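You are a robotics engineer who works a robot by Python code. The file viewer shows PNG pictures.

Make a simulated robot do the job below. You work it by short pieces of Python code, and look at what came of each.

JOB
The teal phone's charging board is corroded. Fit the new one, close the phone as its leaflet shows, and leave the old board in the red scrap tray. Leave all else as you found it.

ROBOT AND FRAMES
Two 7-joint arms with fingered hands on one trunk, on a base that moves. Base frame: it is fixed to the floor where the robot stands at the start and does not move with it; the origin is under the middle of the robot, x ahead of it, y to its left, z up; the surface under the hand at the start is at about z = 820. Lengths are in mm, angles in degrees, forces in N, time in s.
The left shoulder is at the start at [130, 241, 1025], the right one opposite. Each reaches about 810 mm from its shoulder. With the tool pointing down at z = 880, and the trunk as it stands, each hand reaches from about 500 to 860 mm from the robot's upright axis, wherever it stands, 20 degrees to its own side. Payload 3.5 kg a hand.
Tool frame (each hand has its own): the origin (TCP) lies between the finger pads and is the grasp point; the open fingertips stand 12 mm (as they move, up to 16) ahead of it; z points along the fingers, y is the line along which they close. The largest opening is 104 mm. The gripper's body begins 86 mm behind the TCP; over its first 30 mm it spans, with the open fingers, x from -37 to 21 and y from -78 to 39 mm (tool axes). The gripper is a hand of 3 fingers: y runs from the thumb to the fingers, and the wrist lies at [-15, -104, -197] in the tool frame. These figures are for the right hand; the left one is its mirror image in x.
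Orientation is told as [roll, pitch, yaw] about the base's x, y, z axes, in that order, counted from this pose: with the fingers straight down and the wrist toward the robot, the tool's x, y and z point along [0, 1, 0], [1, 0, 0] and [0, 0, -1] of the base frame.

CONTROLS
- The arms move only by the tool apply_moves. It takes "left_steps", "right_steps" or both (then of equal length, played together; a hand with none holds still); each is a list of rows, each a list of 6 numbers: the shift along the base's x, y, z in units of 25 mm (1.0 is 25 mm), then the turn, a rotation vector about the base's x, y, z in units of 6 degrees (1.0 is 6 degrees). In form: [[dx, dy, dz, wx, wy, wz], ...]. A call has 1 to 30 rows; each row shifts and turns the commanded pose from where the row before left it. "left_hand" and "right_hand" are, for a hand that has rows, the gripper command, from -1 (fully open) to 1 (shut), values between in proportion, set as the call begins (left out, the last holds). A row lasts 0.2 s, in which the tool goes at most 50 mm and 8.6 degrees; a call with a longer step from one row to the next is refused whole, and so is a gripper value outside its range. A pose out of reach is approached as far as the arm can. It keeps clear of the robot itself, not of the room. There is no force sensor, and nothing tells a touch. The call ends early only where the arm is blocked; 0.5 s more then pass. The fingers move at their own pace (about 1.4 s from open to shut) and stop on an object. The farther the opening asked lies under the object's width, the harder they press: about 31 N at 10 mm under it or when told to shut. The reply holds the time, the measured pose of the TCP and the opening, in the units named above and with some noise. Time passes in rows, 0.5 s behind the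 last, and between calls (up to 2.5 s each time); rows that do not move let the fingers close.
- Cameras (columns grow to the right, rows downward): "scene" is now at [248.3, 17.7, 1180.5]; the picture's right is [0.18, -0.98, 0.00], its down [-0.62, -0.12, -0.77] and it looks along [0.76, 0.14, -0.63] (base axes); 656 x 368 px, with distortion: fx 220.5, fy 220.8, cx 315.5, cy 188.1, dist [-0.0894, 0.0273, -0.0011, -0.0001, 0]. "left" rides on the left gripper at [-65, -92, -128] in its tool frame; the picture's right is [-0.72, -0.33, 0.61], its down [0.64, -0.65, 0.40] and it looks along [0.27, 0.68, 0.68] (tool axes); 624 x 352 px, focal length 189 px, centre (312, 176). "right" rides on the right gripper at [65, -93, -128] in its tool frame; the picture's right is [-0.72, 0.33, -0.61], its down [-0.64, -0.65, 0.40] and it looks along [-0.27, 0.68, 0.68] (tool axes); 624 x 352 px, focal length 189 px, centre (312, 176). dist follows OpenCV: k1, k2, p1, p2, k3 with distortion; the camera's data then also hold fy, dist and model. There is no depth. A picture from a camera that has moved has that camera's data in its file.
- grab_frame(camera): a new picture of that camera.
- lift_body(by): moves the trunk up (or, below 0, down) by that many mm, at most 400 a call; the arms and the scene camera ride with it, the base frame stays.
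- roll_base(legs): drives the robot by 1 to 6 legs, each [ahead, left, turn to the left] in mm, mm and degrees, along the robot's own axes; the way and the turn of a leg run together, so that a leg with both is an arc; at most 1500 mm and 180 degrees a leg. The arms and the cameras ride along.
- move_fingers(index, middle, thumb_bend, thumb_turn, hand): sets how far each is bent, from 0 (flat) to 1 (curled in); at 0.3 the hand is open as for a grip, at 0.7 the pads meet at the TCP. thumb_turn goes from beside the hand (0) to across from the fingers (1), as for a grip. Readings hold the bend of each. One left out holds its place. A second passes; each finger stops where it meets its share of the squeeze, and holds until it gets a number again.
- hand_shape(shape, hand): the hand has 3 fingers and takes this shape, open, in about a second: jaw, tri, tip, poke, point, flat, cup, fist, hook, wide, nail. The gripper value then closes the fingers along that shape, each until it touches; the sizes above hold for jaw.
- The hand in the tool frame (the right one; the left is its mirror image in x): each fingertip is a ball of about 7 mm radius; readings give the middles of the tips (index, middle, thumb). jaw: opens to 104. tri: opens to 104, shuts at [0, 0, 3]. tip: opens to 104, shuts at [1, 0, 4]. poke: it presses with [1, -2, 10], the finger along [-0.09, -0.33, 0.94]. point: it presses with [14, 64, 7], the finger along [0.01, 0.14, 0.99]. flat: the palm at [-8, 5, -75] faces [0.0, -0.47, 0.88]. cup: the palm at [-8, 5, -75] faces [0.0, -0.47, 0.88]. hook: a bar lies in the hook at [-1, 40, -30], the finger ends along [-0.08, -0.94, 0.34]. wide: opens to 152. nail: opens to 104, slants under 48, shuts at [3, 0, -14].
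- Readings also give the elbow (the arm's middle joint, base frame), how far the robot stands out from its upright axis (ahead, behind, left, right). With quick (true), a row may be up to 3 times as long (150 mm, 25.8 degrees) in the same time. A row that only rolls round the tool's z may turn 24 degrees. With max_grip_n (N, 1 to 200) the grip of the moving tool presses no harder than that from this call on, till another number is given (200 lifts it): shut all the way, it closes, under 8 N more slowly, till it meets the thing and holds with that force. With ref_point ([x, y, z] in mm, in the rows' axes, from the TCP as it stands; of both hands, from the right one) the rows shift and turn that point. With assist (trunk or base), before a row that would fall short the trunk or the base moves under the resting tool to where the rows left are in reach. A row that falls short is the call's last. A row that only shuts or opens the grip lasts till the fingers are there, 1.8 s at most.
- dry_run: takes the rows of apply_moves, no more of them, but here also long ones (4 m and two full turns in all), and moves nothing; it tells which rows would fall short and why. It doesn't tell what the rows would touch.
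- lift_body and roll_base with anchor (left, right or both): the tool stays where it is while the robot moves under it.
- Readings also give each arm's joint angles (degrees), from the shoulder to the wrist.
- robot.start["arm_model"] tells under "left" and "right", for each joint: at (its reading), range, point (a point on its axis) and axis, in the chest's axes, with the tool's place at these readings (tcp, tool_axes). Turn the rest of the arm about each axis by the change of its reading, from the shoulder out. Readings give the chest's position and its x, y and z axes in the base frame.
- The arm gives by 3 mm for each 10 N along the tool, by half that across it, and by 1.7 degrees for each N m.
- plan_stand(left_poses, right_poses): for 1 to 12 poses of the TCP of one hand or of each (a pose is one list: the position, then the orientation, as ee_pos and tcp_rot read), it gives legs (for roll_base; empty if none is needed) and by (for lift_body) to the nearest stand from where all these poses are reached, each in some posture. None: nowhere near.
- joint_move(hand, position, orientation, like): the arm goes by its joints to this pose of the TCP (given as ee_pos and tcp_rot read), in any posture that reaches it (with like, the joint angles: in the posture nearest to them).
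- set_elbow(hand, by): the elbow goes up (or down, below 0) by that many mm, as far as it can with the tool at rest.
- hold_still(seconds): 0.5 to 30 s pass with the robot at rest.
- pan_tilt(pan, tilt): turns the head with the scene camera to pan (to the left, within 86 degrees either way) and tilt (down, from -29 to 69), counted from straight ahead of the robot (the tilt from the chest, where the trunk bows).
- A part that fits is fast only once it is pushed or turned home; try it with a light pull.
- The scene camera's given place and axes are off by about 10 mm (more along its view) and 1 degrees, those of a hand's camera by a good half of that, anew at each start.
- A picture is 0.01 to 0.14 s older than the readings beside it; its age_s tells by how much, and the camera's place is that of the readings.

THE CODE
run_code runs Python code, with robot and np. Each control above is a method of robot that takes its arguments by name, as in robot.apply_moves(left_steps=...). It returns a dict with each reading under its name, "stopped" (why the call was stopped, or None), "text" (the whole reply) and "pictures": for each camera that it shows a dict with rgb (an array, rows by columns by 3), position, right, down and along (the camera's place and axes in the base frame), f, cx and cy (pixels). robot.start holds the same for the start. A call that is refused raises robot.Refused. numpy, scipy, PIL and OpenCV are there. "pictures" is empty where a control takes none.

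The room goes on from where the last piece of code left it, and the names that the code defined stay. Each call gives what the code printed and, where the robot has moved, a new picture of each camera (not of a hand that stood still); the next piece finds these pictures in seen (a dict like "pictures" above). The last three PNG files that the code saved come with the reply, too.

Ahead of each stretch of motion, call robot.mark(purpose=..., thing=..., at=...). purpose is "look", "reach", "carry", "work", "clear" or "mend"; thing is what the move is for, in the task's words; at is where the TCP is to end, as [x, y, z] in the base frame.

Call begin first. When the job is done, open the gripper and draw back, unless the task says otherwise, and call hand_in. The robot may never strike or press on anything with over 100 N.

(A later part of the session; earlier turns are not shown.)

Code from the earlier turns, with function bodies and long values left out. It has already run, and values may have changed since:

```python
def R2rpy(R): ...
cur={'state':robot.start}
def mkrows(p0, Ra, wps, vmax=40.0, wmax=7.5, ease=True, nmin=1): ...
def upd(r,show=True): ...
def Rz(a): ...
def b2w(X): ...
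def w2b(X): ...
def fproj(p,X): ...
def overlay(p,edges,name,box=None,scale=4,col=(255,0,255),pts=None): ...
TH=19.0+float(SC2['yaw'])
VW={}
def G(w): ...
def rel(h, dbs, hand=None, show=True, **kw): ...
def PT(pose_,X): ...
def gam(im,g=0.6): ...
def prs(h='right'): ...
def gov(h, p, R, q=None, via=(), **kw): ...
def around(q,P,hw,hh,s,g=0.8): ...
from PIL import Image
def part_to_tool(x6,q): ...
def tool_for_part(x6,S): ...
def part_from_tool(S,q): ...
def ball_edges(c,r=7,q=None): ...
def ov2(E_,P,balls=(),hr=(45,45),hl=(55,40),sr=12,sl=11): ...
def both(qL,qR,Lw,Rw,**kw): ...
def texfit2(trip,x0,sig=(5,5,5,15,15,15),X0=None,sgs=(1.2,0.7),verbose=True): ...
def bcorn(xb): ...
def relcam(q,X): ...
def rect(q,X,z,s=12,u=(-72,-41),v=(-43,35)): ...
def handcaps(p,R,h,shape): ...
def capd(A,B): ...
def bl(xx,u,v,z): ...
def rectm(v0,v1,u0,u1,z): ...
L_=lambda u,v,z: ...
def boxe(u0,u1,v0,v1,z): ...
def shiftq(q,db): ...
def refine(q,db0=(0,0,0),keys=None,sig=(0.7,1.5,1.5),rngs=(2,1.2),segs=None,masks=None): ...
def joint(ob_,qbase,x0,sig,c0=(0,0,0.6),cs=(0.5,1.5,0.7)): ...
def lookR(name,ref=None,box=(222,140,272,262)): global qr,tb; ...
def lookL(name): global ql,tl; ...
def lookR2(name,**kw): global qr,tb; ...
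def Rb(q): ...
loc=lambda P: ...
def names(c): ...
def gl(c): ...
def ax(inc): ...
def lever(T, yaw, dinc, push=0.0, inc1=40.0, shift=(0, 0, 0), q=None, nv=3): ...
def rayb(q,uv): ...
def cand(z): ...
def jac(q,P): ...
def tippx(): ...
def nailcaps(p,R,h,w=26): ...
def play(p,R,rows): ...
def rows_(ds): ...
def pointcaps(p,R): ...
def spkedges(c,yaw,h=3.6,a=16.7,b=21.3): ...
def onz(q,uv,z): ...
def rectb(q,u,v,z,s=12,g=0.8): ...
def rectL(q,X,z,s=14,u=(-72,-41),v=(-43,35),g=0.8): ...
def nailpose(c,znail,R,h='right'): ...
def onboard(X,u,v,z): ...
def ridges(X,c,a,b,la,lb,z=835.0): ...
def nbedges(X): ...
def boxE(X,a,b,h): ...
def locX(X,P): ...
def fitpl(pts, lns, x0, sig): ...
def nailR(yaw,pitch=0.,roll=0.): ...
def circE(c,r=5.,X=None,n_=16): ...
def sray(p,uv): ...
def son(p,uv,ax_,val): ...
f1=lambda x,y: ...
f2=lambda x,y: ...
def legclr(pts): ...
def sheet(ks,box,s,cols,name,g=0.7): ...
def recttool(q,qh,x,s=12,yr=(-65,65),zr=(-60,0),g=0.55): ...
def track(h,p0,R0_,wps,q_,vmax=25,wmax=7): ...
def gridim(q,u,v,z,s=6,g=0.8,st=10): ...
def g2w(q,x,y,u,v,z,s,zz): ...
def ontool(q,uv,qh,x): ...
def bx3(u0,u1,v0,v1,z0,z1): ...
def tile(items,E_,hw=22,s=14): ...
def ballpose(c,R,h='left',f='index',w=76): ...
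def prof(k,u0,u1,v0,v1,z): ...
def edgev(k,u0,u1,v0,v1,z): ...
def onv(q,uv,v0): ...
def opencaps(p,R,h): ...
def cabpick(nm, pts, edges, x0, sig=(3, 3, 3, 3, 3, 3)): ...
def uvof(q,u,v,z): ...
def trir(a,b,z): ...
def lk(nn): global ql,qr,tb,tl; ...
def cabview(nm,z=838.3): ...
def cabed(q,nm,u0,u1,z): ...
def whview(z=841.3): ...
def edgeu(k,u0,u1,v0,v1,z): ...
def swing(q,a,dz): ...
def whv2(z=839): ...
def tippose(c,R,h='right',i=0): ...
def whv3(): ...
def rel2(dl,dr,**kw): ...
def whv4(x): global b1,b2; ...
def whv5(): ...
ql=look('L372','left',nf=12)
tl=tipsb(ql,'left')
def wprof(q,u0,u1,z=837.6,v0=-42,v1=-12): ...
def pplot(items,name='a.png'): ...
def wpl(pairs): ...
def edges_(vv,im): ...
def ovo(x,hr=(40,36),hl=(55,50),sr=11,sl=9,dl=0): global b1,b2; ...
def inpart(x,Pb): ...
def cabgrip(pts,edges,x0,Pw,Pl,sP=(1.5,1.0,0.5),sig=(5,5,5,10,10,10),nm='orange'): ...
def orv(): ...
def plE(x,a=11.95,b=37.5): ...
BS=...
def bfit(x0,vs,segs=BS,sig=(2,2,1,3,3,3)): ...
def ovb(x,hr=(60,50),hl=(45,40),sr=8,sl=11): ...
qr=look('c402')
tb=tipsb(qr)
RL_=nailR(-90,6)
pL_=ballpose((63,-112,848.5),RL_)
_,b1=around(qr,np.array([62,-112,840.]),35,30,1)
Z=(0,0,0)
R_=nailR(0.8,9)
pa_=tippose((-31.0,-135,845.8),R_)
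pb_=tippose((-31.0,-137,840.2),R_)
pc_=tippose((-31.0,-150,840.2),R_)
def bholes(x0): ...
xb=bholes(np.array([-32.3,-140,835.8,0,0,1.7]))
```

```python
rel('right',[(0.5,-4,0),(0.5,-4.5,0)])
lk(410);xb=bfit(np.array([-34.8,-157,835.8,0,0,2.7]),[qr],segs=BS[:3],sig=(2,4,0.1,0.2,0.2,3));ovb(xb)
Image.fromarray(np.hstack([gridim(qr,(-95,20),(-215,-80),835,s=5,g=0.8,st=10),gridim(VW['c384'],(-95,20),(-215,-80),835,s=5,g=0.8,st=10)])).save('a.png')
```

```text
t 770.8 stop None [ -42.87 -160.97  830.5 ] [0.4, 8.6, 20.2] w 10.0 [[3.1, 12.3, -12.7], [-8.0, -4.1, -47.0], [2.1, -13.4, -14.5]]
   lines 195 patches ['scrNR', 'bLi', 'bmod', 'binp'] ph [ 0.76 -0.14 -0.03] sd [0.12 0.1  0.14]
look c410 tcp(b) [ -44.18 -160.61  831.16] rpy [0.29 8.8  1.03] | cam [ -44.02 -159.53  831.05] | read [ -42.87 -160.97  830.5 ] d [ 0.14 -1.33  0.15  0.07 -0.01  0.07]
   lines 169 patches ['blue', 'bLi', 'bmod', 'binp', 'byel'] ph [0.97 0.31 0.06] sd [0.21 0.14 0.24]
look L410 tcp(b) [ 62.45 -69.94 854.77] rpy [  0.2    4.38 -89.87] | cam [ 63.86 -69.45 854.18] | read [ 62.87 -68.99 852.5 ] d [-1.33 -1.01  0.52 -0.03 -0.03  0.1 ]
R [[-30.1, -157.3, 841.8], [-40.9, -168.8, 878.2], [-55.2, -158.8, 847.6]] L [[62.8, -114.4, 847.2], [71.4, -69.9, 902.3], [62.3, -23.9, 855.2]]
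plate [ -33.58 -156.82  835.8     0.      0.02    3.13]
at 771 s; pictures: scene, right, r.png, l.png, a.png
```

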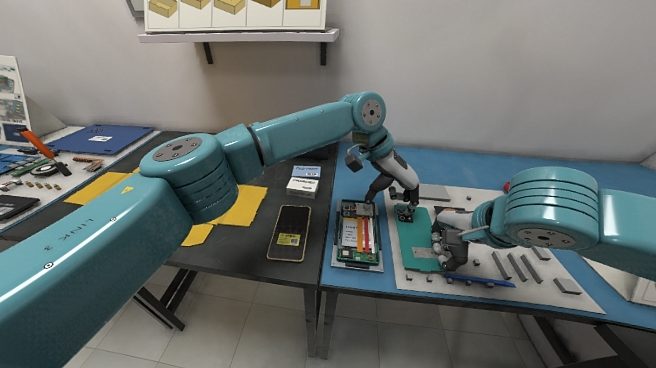

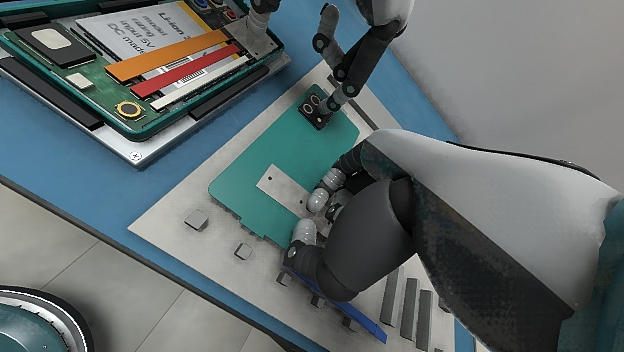

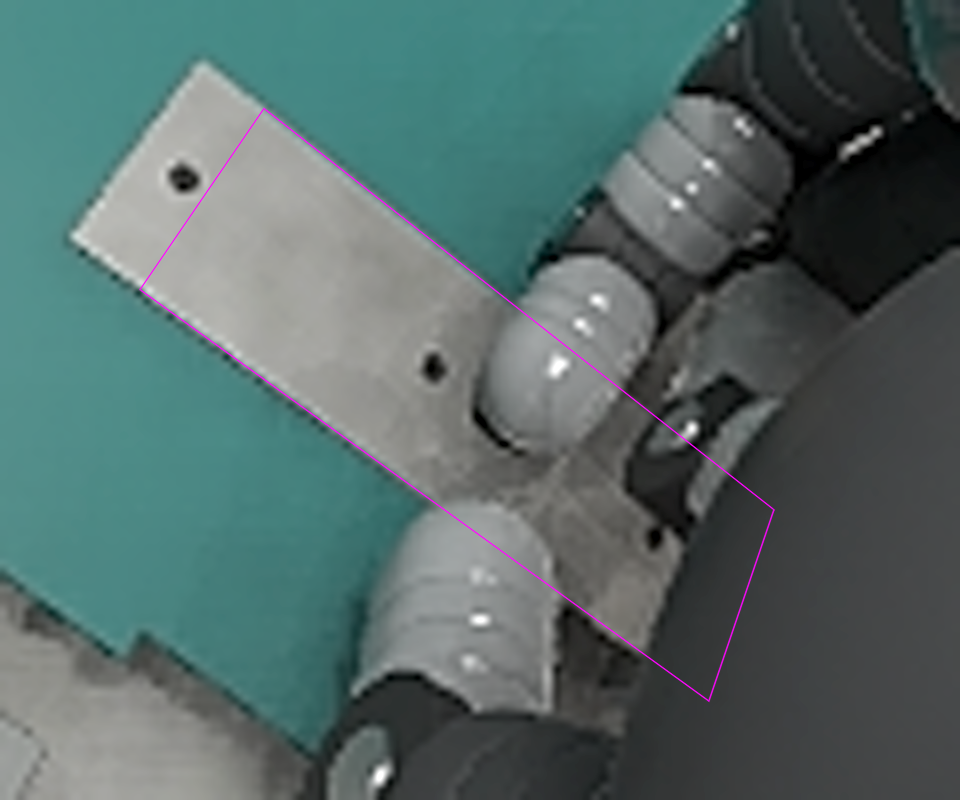

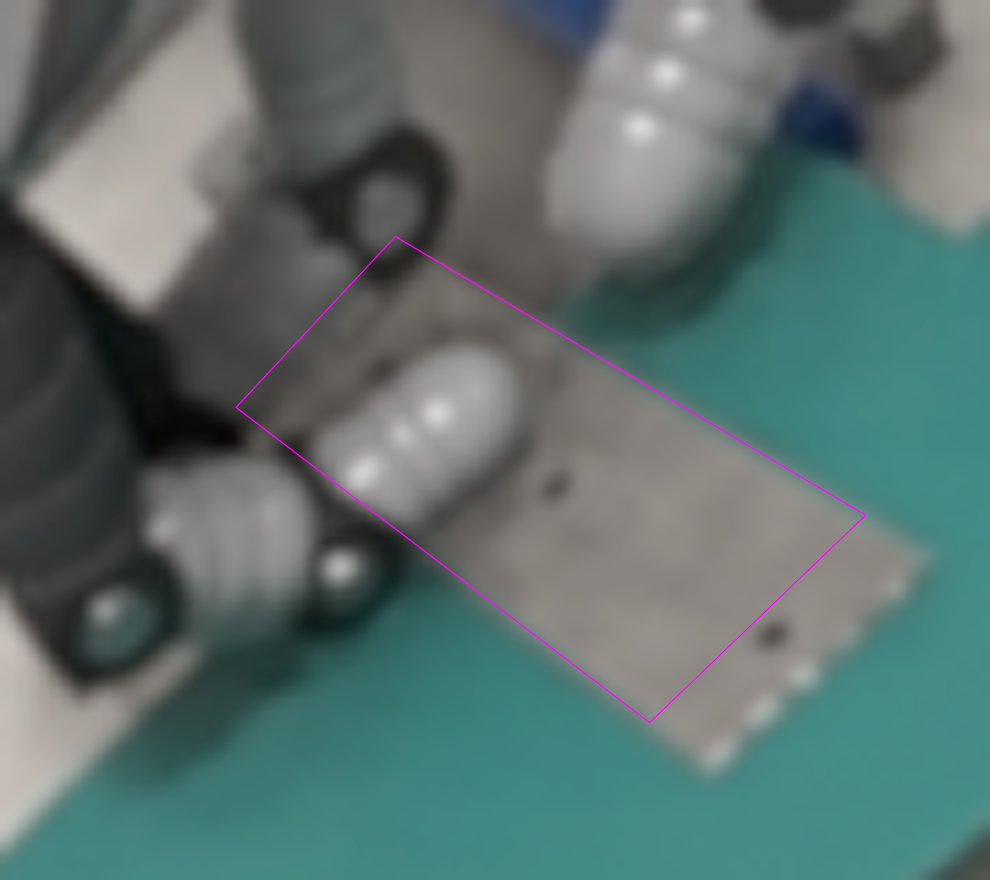

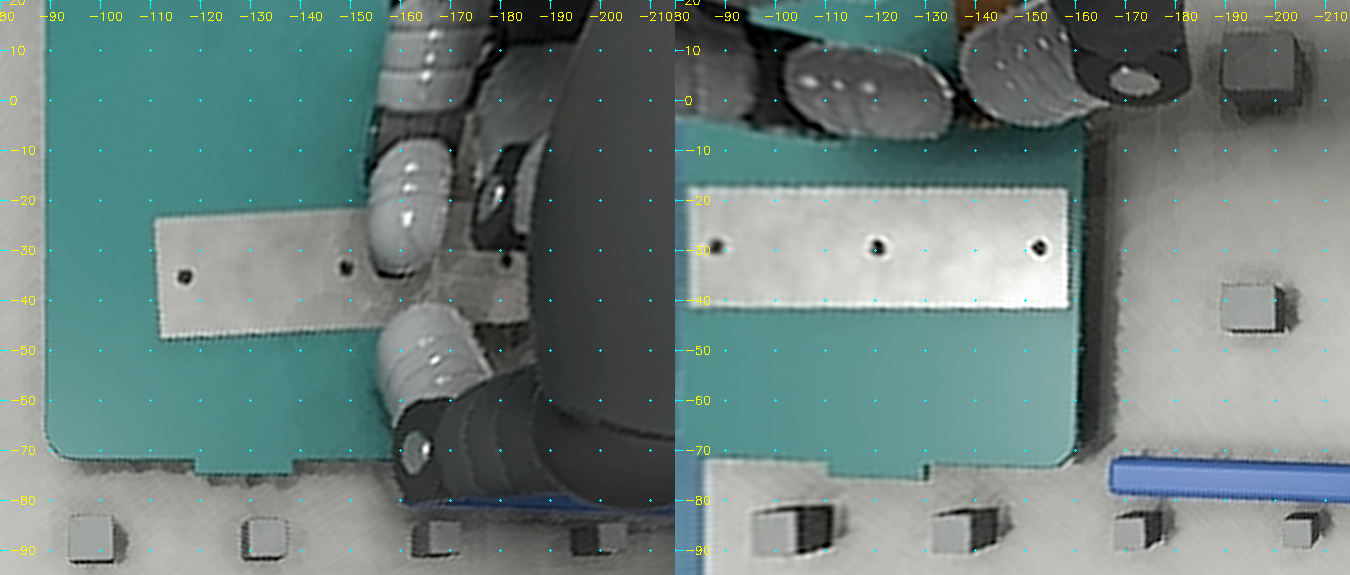

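```python
xb=bfit(np.array([-33.9,-148.7,835.8,0,0,3.1]),[qr],segs=BS[:3],sig=(2,2,0.1,0.2,0.2,3))
c_=w2b(PT(xb,[0,-27.3,0]))[0];Rb_=nailR(xb[5],-1.5);pb_=b2w(np.array([c_[0],c_[1],840.4]))-Rb_@np.array([1.7,-0.2,-14.4])
robot.mark(purpose='reach',thing='bottom plate',at=[float(v) for v in pb_])
rows=mkrows(qr['tcp'],qr['Rt'],[(qr['tcp']+[0,0,7],qr['Rt']),(pb_+[0,0,9.5],Rb_),(pb_+[0,0,1.5],Rb_)],7,6)
upd(robot.apply_moves(right_steps=rows,right_hand=G(30),max_grip_n=5),False);prs('right')
lk(411);xb=bfit(xb,[qr],segs=BS[:3],sig=(2,2,0.1,0.2,0.2,3));print(inpart(xb,tb).round(1));ovb(xb)
```

```text
plate [ -34.   -148.83  835.8    -0.      0.02    3.1 ]
t 772.8 [ -31.61 -178.46  824.2 ] [-0.1, -1.2, 22.1] w 29.8 [[2.0, 22.0, -13.0], [-8.0, -4.1, -47.0], [1.9, -23.6, -15.5]] [0.7, 0.93, 0.5, 1.0]
   lines 222 patches ['scrNR'] ph [0.75 0.08 0.02] sd [0.09 0.1  0.13]
look c411 tcp(b) [ -31.98 -178.01  823.84] rpy [-0.06 -1.07  2.88] | cam [ -33.02 -177.36  824.61] | read [ -31.61 -178.46  824.2 ] d [ 1.08 -0.2  -0.88 -0.04 -0.05  0.01]
   lines 167 patches ['blue', 'bLi', 'bmod', 'binp', 'byel'] ph [1.04 0.26 0.06] sd [0.21 0.15 0.24]
look L411 tcp(b) [ 62.62 -70.02 854.96] rpy [  0.18   4.4  -89.91] | cam [ 63.96 -69.41 854.21] | read [ 63.09 -68.96 852.5 ] d [-1.24 -1.1   0.67 -0.02 -0.05  0.08]
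R [[-10.4, -174.9, 837.2], [-36.6, -186.2, 870.8], [-55.9, -177.3, 838.9]] L [[62.9, -114.5, 847.3], [71.6, -70.0, 902.5], [62.5, -24.0, 855.4]]
plate [ -33.99 -149.61  835.8    -0.      0.02    0.85]
[[ 23.3 -25.6   1.5]
 [ -3.1 -36.6  35. ]
 [-22.4 -27.4   3.1]]
at 773 s; pictures: scene, right, r.png, l.png
```

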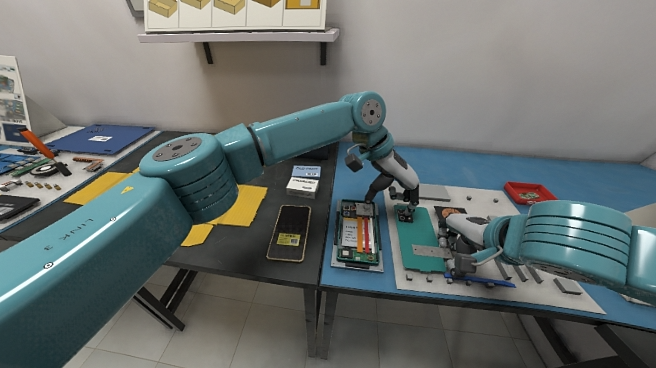

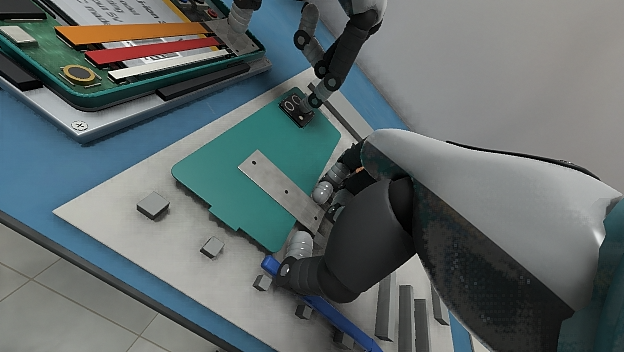

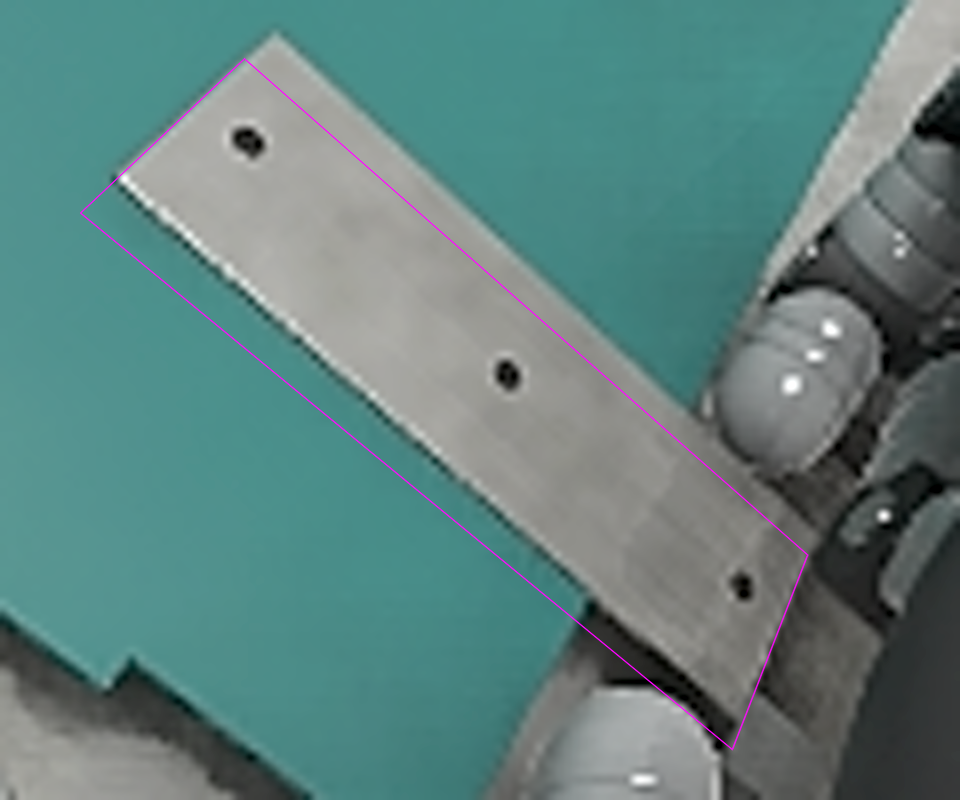

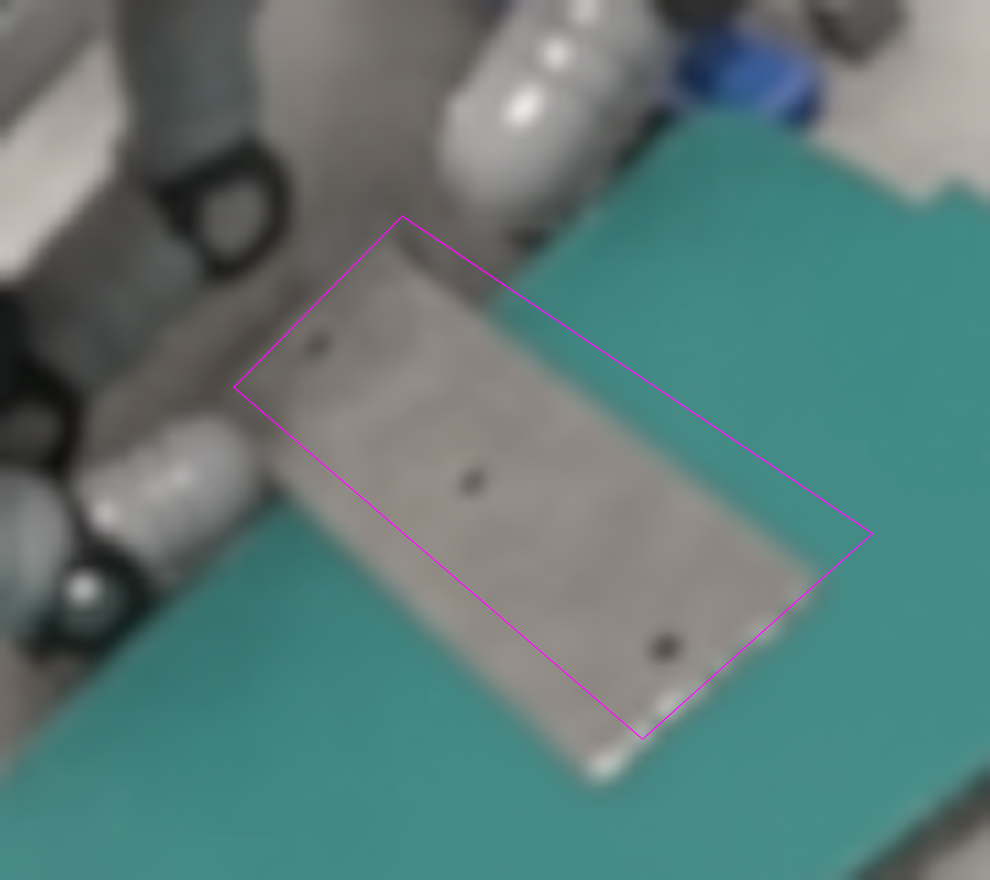

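```python
BS2=[((-11.95,37.5,0),(11.95,37.5,0)),((-11.95,37.5,0),(-11.95,-15,0)),((11.95,37.5,0),(11.95,-15,0))]
xb=bfit(np.array([-30.0,-149.5,835.8,0,0,-0.3]),[qr],segs=BS2,sig=(2,2,0.1,0.2,0.2,3))
c_=w2b(PT(xb,[0,-27.0,0]))[0];Rb_=nailR(xb[5]-1.0,-2.5);f_=np.array(cur['state']['right_fingertips']);mid=(f_[0]+f_[2])/2
pb_=b2w(np.array([c_[0],c_[1],840.5]))-Rb_@mid
gov('right',pb_,Rb_,qr,vmax=3,mark=('reach','bottom plate'))
lk(412);xb=bfit(xb,[qr],segs=BS2,sig=(2,2,0.1,0.2,0.2,3));print(inpart(xb,tb).round(1));ovb(xb)
Image.fromarray(np.hstack([gridim(qr,(-100,-50),(-300,-150),835,s=4,g=0.8,st=10),gridim(VW['c384'],(-100,-50),(-300,-150),835,s=4,g=0.8,st=10)])).save('a.png')
```

```text
plate [ -29.97 -149.59  835.81    0.03   -0.07   -0.31]
t 773.7 [ -29.39 -178.49  825.8 ] [-0.2, -2.5, 18.1] w 29.8 [[2.0, 22.0, -13.0], [-8.0, -4.1, -47.0], [1.9, -23.6, -15.5]] [0.7, 0.93, 0.5, 1.0]
   lines 220 patches ['scrNR'] ph [0.75 0.08 0.02] sd [0.09 0.09 0.11]
look c412 tcp(b) [ -28.74 -178.78  826.39] rpy [-0.25 -2.5  -1.18] | cam [ -28.08 -178.85  826.97] | read [ -29.39 -178.49  825.8 ] d [-0.72 -0.35 -0.59  0.03 -0.01  0.07]
   lines 168 patches ['blue', 'bLi', 'bmod', 'binp', 'byel'] ph [0.99 0.29 0.06] sd [0.21 0.15 0.24]
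look L412 tcp(b) [ 62.63 -69.99 854.91] rpy [  0.19   4.37 -89.9 ] | cam [ 64.05 -69.47 854.13] | read [ 63.09 -68.96 852.4 ] d [-1.39 -1.01  0.66 -0.03 -0.06  0.09]
R [[-7.3, -177.2, 840.3], [-35.0, -186.4, 873.2], [-52.9, -176.3, 840.8]] L [[62.9, -114.4, 847.3], [71.6, -69.9, 902.5], [62.5, -24.0, 855.3]]
plate [ -29.96 -149.6   835.82    0.05   -0.11   -0.36]
[[ 22.9 -27.4   4.5]
 [ -4.8 -36.9  37.4]
 [-22.8 -26.9   5.1]]
at 774 s; pictures: scene, right, r.png, l.png, a.png
```

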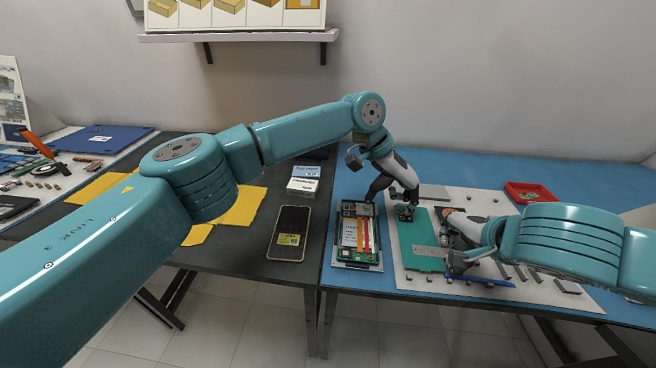

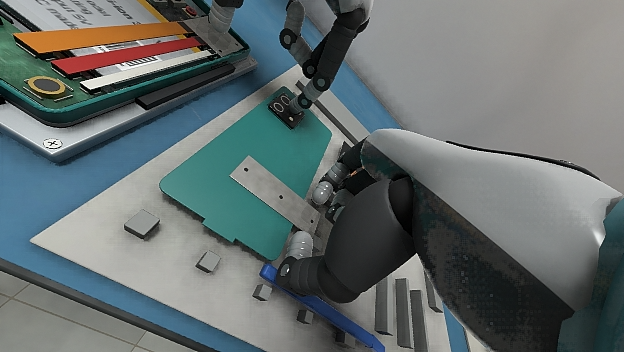

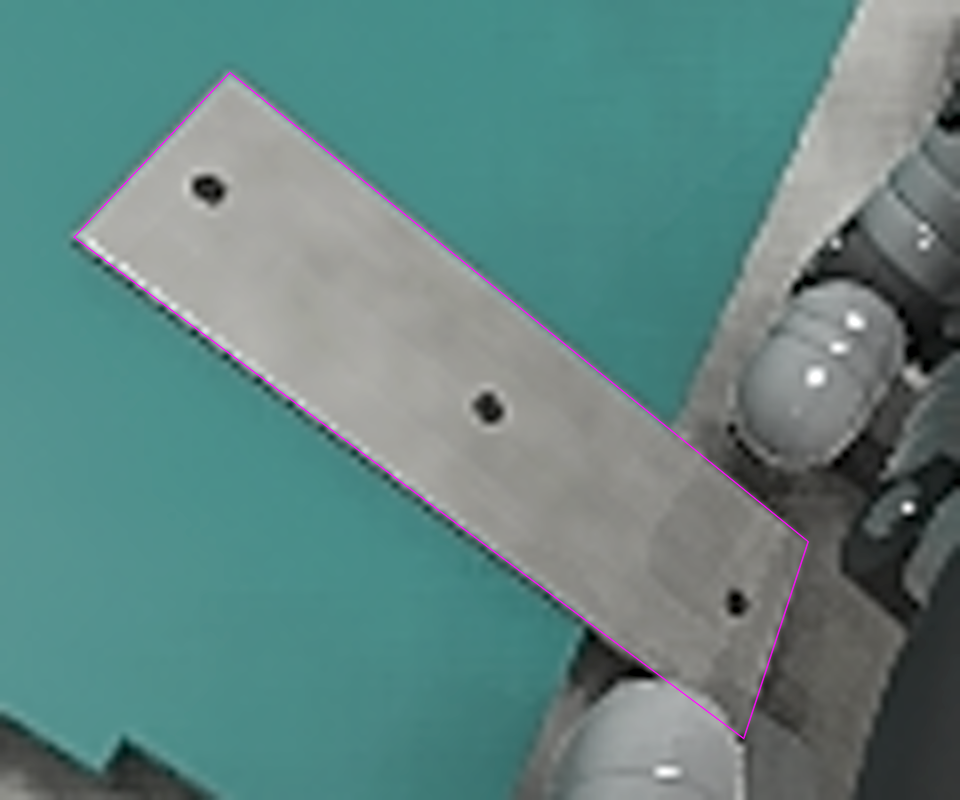

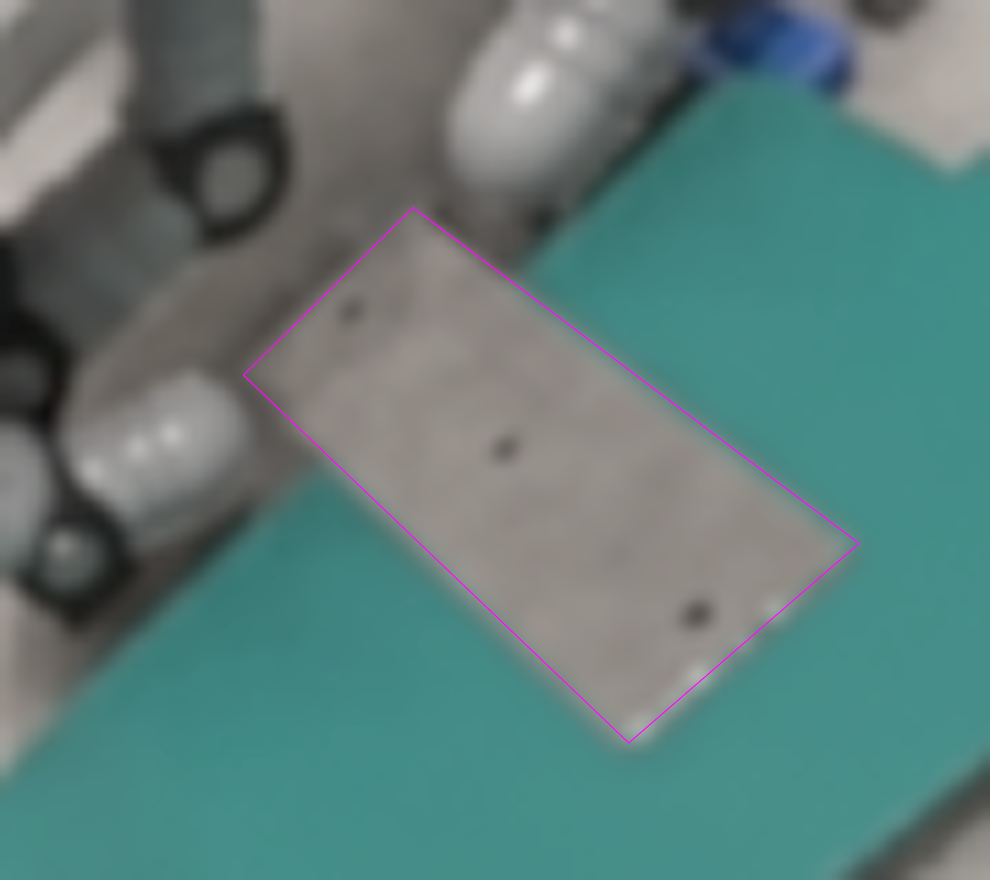

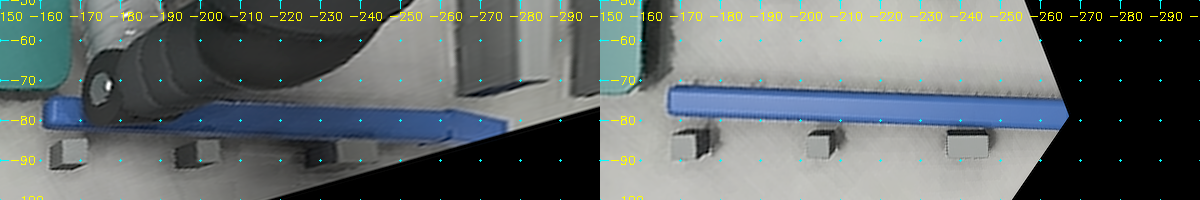

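```python
rel('right',[(0,0,-0.9)])
rel('right',[(0,0,0),(0,0,0),(0,0,0)],hand=G(10),max_grip_n=6)
lk(413);xb=bfit(xb,[qr,ql],segs=BS2,sig=(2,2,1,2,2,3));print(inpart(xb,tb).round(1));ovb(xb)
```

```text
t 774.5 stop None [ -28.29 -178.98  825.6 ] [-0.2, -2.5, 18.1] w 29.8 [[2.0, 22.0, -13.0], [-8.0, -4.1, -47.0], [1.9, -23.6, -15.5]]
t 776.0 stop None [ -28.29 -178.98  825.8 ] [-0.2, -2.5, 18.1] w 17.6 [[2.6, 15.1, -13.9], [-7.8, -4.0, -53.8], [2.7, -17.3, -16.5]]
   lines 220 patches ['scrNR'] ph [0.75 0.08 0.02] sd [0.08 0.09 0.12]
look c413 tcp(b) [ -28.29 -179.49  825.44] rpy [-0.2  -2.51 -1.14] | cam [ -28.75 -178.89  824.72] | read [ -28.29 -178.98  825.8 ] d [ 0.54 -0.37  0.62 -0.05 -0.04  0.04]
   lines 170 patches ['blue', 'bLi', 'bmod', 'binp', 'byel'] ph [1.   0.17 0.05] sd [0.2  0.15 0.23]
look L413 tcp(b) [ 62.78 -70.1  854.33] rpy [  0.18   4.41 -89.91] | cam [ 64.27 -69.42 853.68] | read [ 63.31 -68.93 852.  ] d [-1.36 -1.15  0.55 -0.04 -0.05  0.07]
R [[-13.8, -177.1, 840.0], [-34.8, -187.0, 879.0], [-46.2, -176.4, 841.2]] L [[63.5, -114.1, 849.0], [71.7, -70.0, 901.9], [62.6, -24.1, 854.8]]
plate [ -29.06 -149.01  837.15    3.53   -0.53   -5.57]
[[ 18.  -26.3   4.3]
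 [ -1.6 -35.7  44.2]
 [-14.4 -28.6   5.9]]
at 776 s; pictures: scene, right, left, r.png, l.png
```

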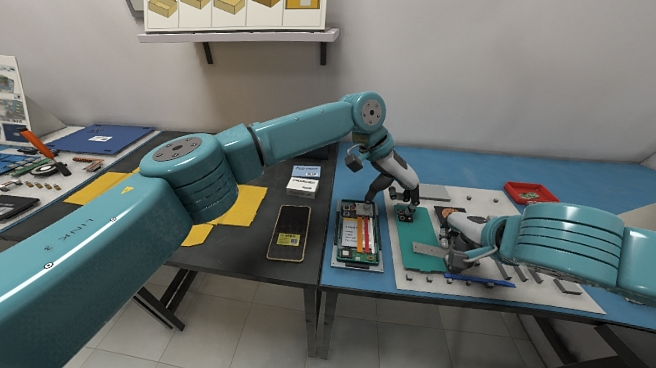

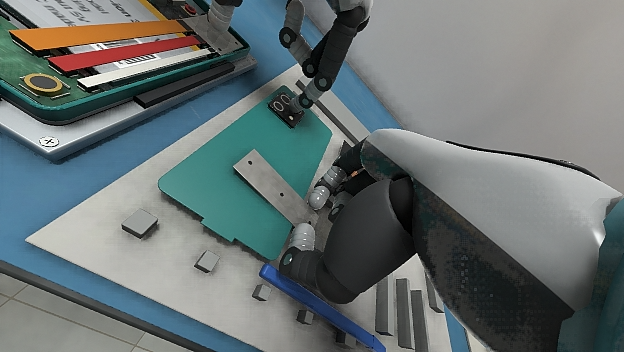

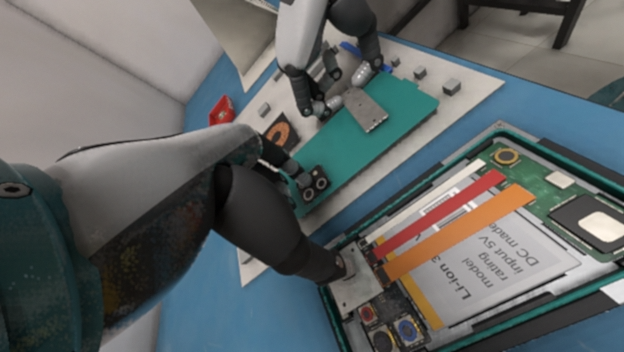

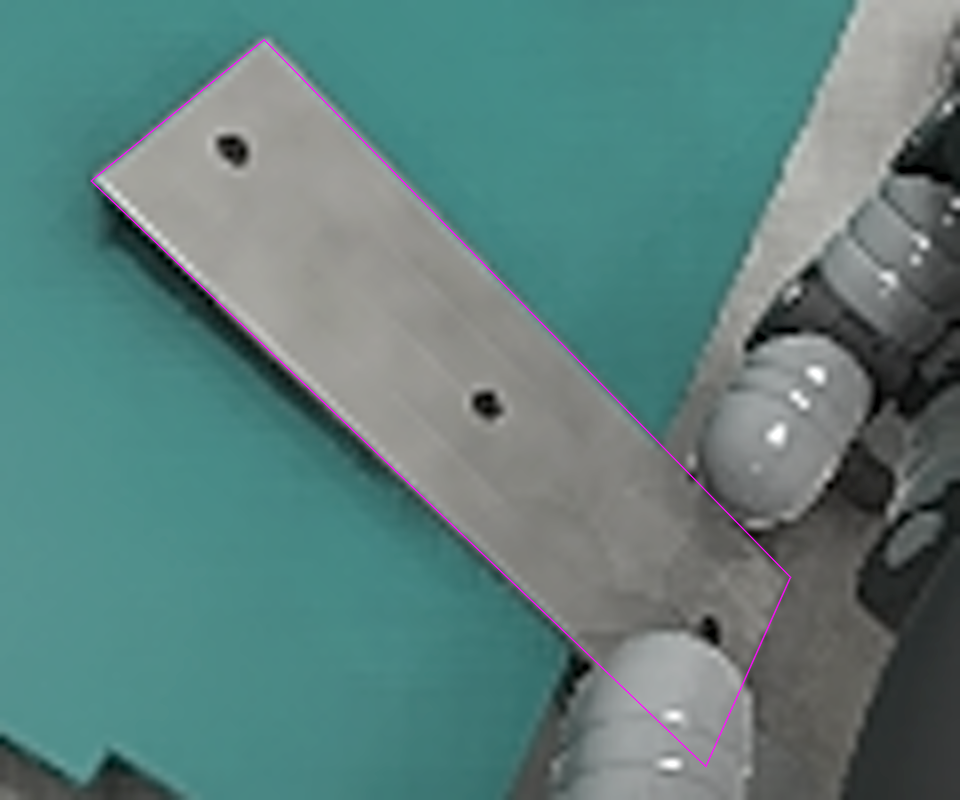

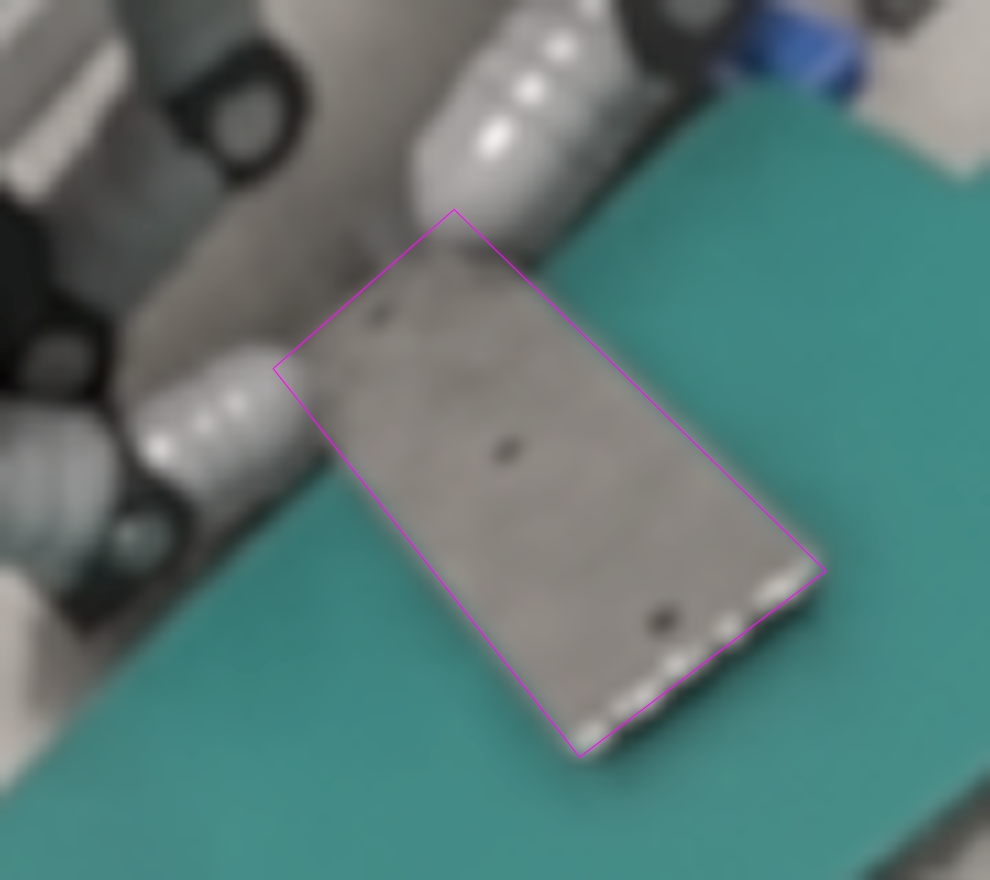

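```python
Sb=part_to_tool(xb,qr)
robot.mark(purpose='carry',thing='bottom plate',at=[float(v) for v in qr['tcp']+[0,0,9]])
rel('right',[(0,0,1.5),(0,0,3),(0,0,4.5)])
lk(414);xp=part_from_tool(Sb,qr);print(xp);xb=bfit(xp,[qr,ql],segs=BS2,sig=(1.5,1,1.5,3,3,3));print(inpart(xb,tb).round(1));ovb(xb)
```

```text
t 777.3 stop None [ -29.18 -178.78  833.9 ] [-0.2, -2.5, 18.1] w 16.0 [[2.6, 15.1, -13.9], [-8.0, -1.8, -58.4], [2.7, -17.2, -15.1]]
   lines 226 patches ['scrNR'] ph [0.75 0.08 0.02] sd [0.1  0.09 0.11]
look c414 tcp(b) [ -28.75 -180.03  833.64] rpy [-0.25 -2.53 -1.1 ] | cam [ -29.12 -181.25  835.31] | read [ -29.18 -178.78  833.9 ] d [-0.12  1.09 -1.68  0.03 -0.02  0.07]
   lines 178 patches ['blue', 'bLi', 'bmod', 'binp', 'byel'] ph [1.04 0.3  0.04] sd [0.2  0.14 0.23]
look L414 tcp(b) [ 62.82 -70.16 855.  ] rpy [  0.21   4.36 -89.89] | cam [ 64.19 -69.64 854.19] | read [ 63.25 -69.12 852.6 ] d [-1.31 -1.02  0.71 -0.02 -0.05  0.08]
R [[-14.2, -177.6, 848.2], [-33.3, -187.7, 891.9], [-46.5, -176.9, 848.0]] L [[63.0, -115.4, 847.1], [71.8, -70.1, 902.6], [62.6, -24.2, 855.4]]
[ -29.55 -149.53  845.32    3.49   -0.56   -5.54]
plate [ -29.18 -149.67  844.15    2.71   -2.97   -7.63]
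[[ 18.7 -25.6   4.3]
 [  3.5 -35.9  49.4]
 [-13.4 -29.1   5.9]]
at 777 s; pictures: scene, right, left, r.png, l.png
```

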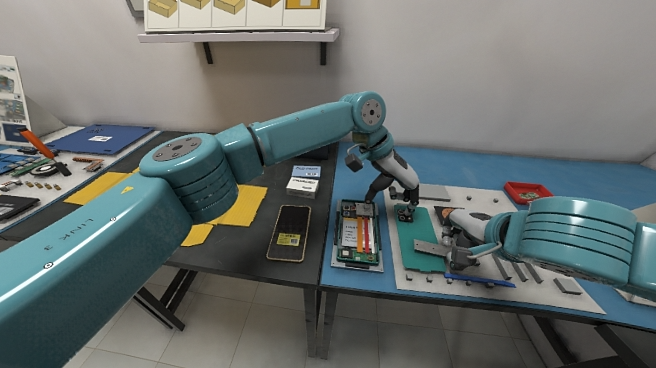

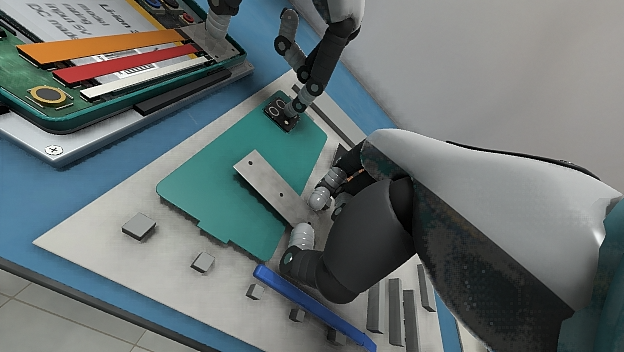

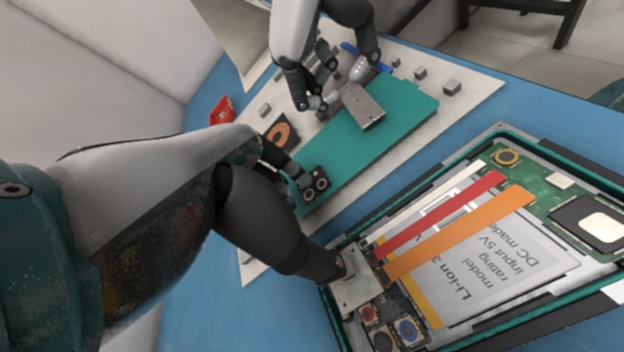

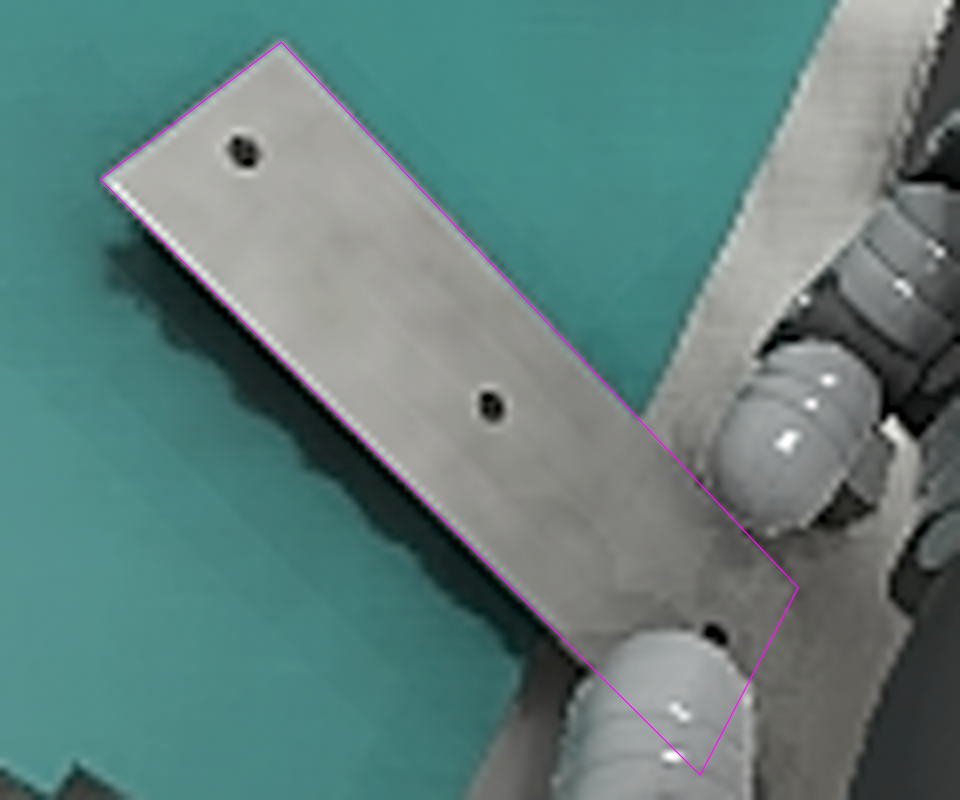

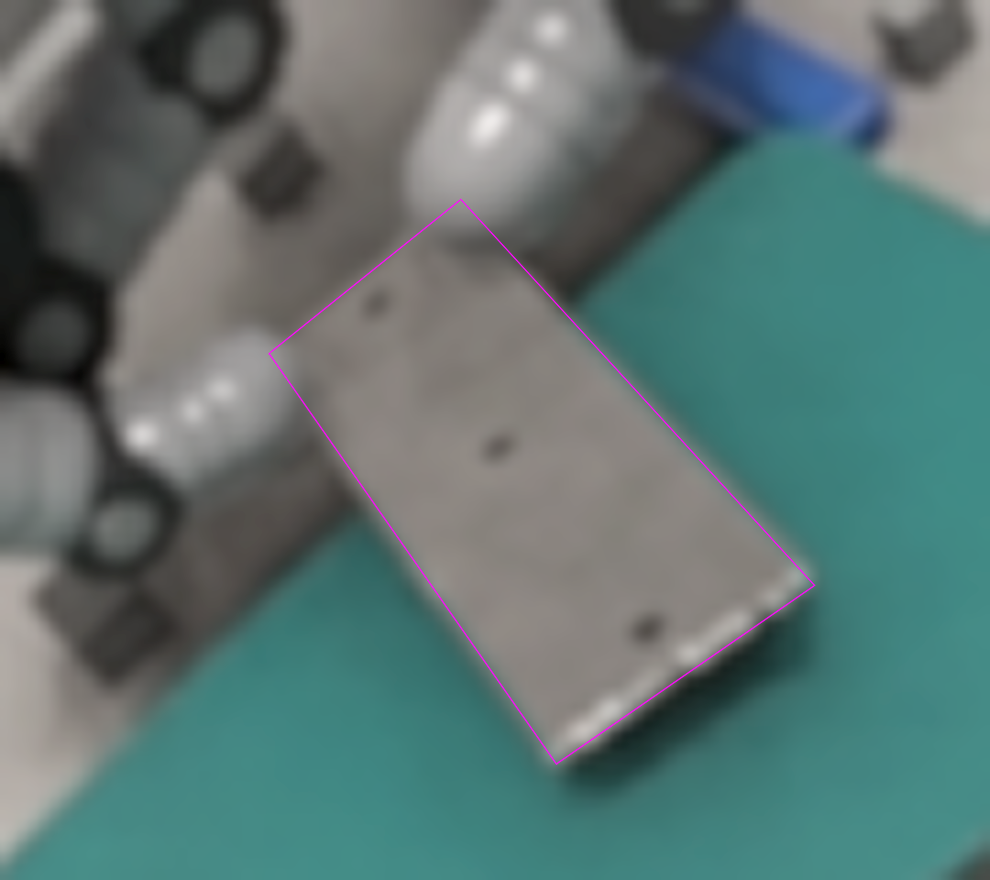

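```python
Sb=part_to_tool(xb,qr)
xt=np.array([-55.3,-5.8,847.5,-2.0,0,0]);Tt=tool_for_part(xt,Sb);print(w2b(Tt[0]),R2rpy(Rz(-TH)@Tt[1]))
Tm=tool_for_part(np.array([-36,-125,850.,1.5,-2,-5]),Sb);Tm2=tool_for_part(np.array([-54,-25,850.5,-1,0,0]),Sb)
RL_=nailR(-90,4);pL_=ballpose((-42,24,866),RL_)
pL2=ballpose((-55,20,846),RL_);T2=tool_for_part(np.array([-55.7,-4.5,840.5,-2.5,0,0]),Sb)
print(capd(nailcaps(Tt[0],Tt[1],'right',17),opencaps(pL_,RL_,'left')),capd(nailcaps(T2[0],T2[1],'right',30),opencaps(pL2,RL_,'left')))
Lw=[(ql['tcp']+[0,0,25],ql['Rt']),(ballpose((30,20,878),RL_)+[0,0,5],RL_),(pL_+[0,0,5],RL_)]
r=both(ql,qr,Lw,[Tm,Tm2,Tt],vL=26,vR=17,mark=('carry','bottom plate','right'),max_grip_n=4)
lk(415);xp=part_from_tool(Sb,qr);print(xp);xb=bfit(xp,[qr,ql],segs=BS2,sig=(1.5,1,1.5,3,3,3));print(inpart(xb,tb).round(1));ovb(xb)
```

```text
[-51.39 -36.61 839.27] [-4.59  0.95  6.47]
(np.float64(5.4), 7, 2) (np.float64(11.9), 7, 2)
t 780.0 stopped None
  left [586.7, 220.3, 869.2] [-0.1, 5.8, -70.6] w 77.5 nail q [109.7, 34.0, -82.7, 104.4, 103.0, -67.7, -18.1]
  right [613.3, 121.1, 838.6] [-4.4, 0.8, 25.7] w 14.3 nail q [104.8, 26.6, -84.2, 125.7, 53.8, -97.9, 84.5]
   lines 112 patches ['lab', 'lab2', 'scrNL', 'tph_nr'] ph [0.75 0.08 0.02] sd [0.12 0.1  0.1 ]
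look c415 tcp(b) [-51.24 -35.15 839.48] rpy [-4.38  0.81  6.5 ] | cam [-52.31 -34.74 839.76] | read [-50.77 -34.07 838.6 ] d [ 1.12 -0.01 -0.31 -0.02 -0.01  0.01]
   lines 76 patches ['scrNL', 'scrNR', 'tph_fr', 'tph_nr'] ph [0.75 0.08 0.02] sd [0.23 0.18 0.31]
look L415 tcp(b) [-42.67  68.62 870.49] rpy [ -0.15   5.73 -89.86] | cam [-43.55  70.66 869.27] | read [-43.18  68.36 869.2 ] d [ 1.44 -1.76  1.23  0.03 -0.01  0.04]
R [[-37.0, -30.0, 851.9], [-53.3, -38.5, 896.6], [-68.6, -33.2, 854.6]] L [[-42.5, 23.6, 861.6], [-33.4, 67.6, 918.0], [-42.9, 114.6, 872.0]]
[-55.18  -4.37 847.82  -1.77  -0.12   0.02]
plate [-54.84  -4.49 846.99  -1.74   0.95   0.18]
[[ 17.7 -25.7   4.5]
 [  0.6 -35.6  48.6]
 [-13.9 -28.9   6.5]]
at 780 s; pictures: scene, right, left, r.png, l.png
```

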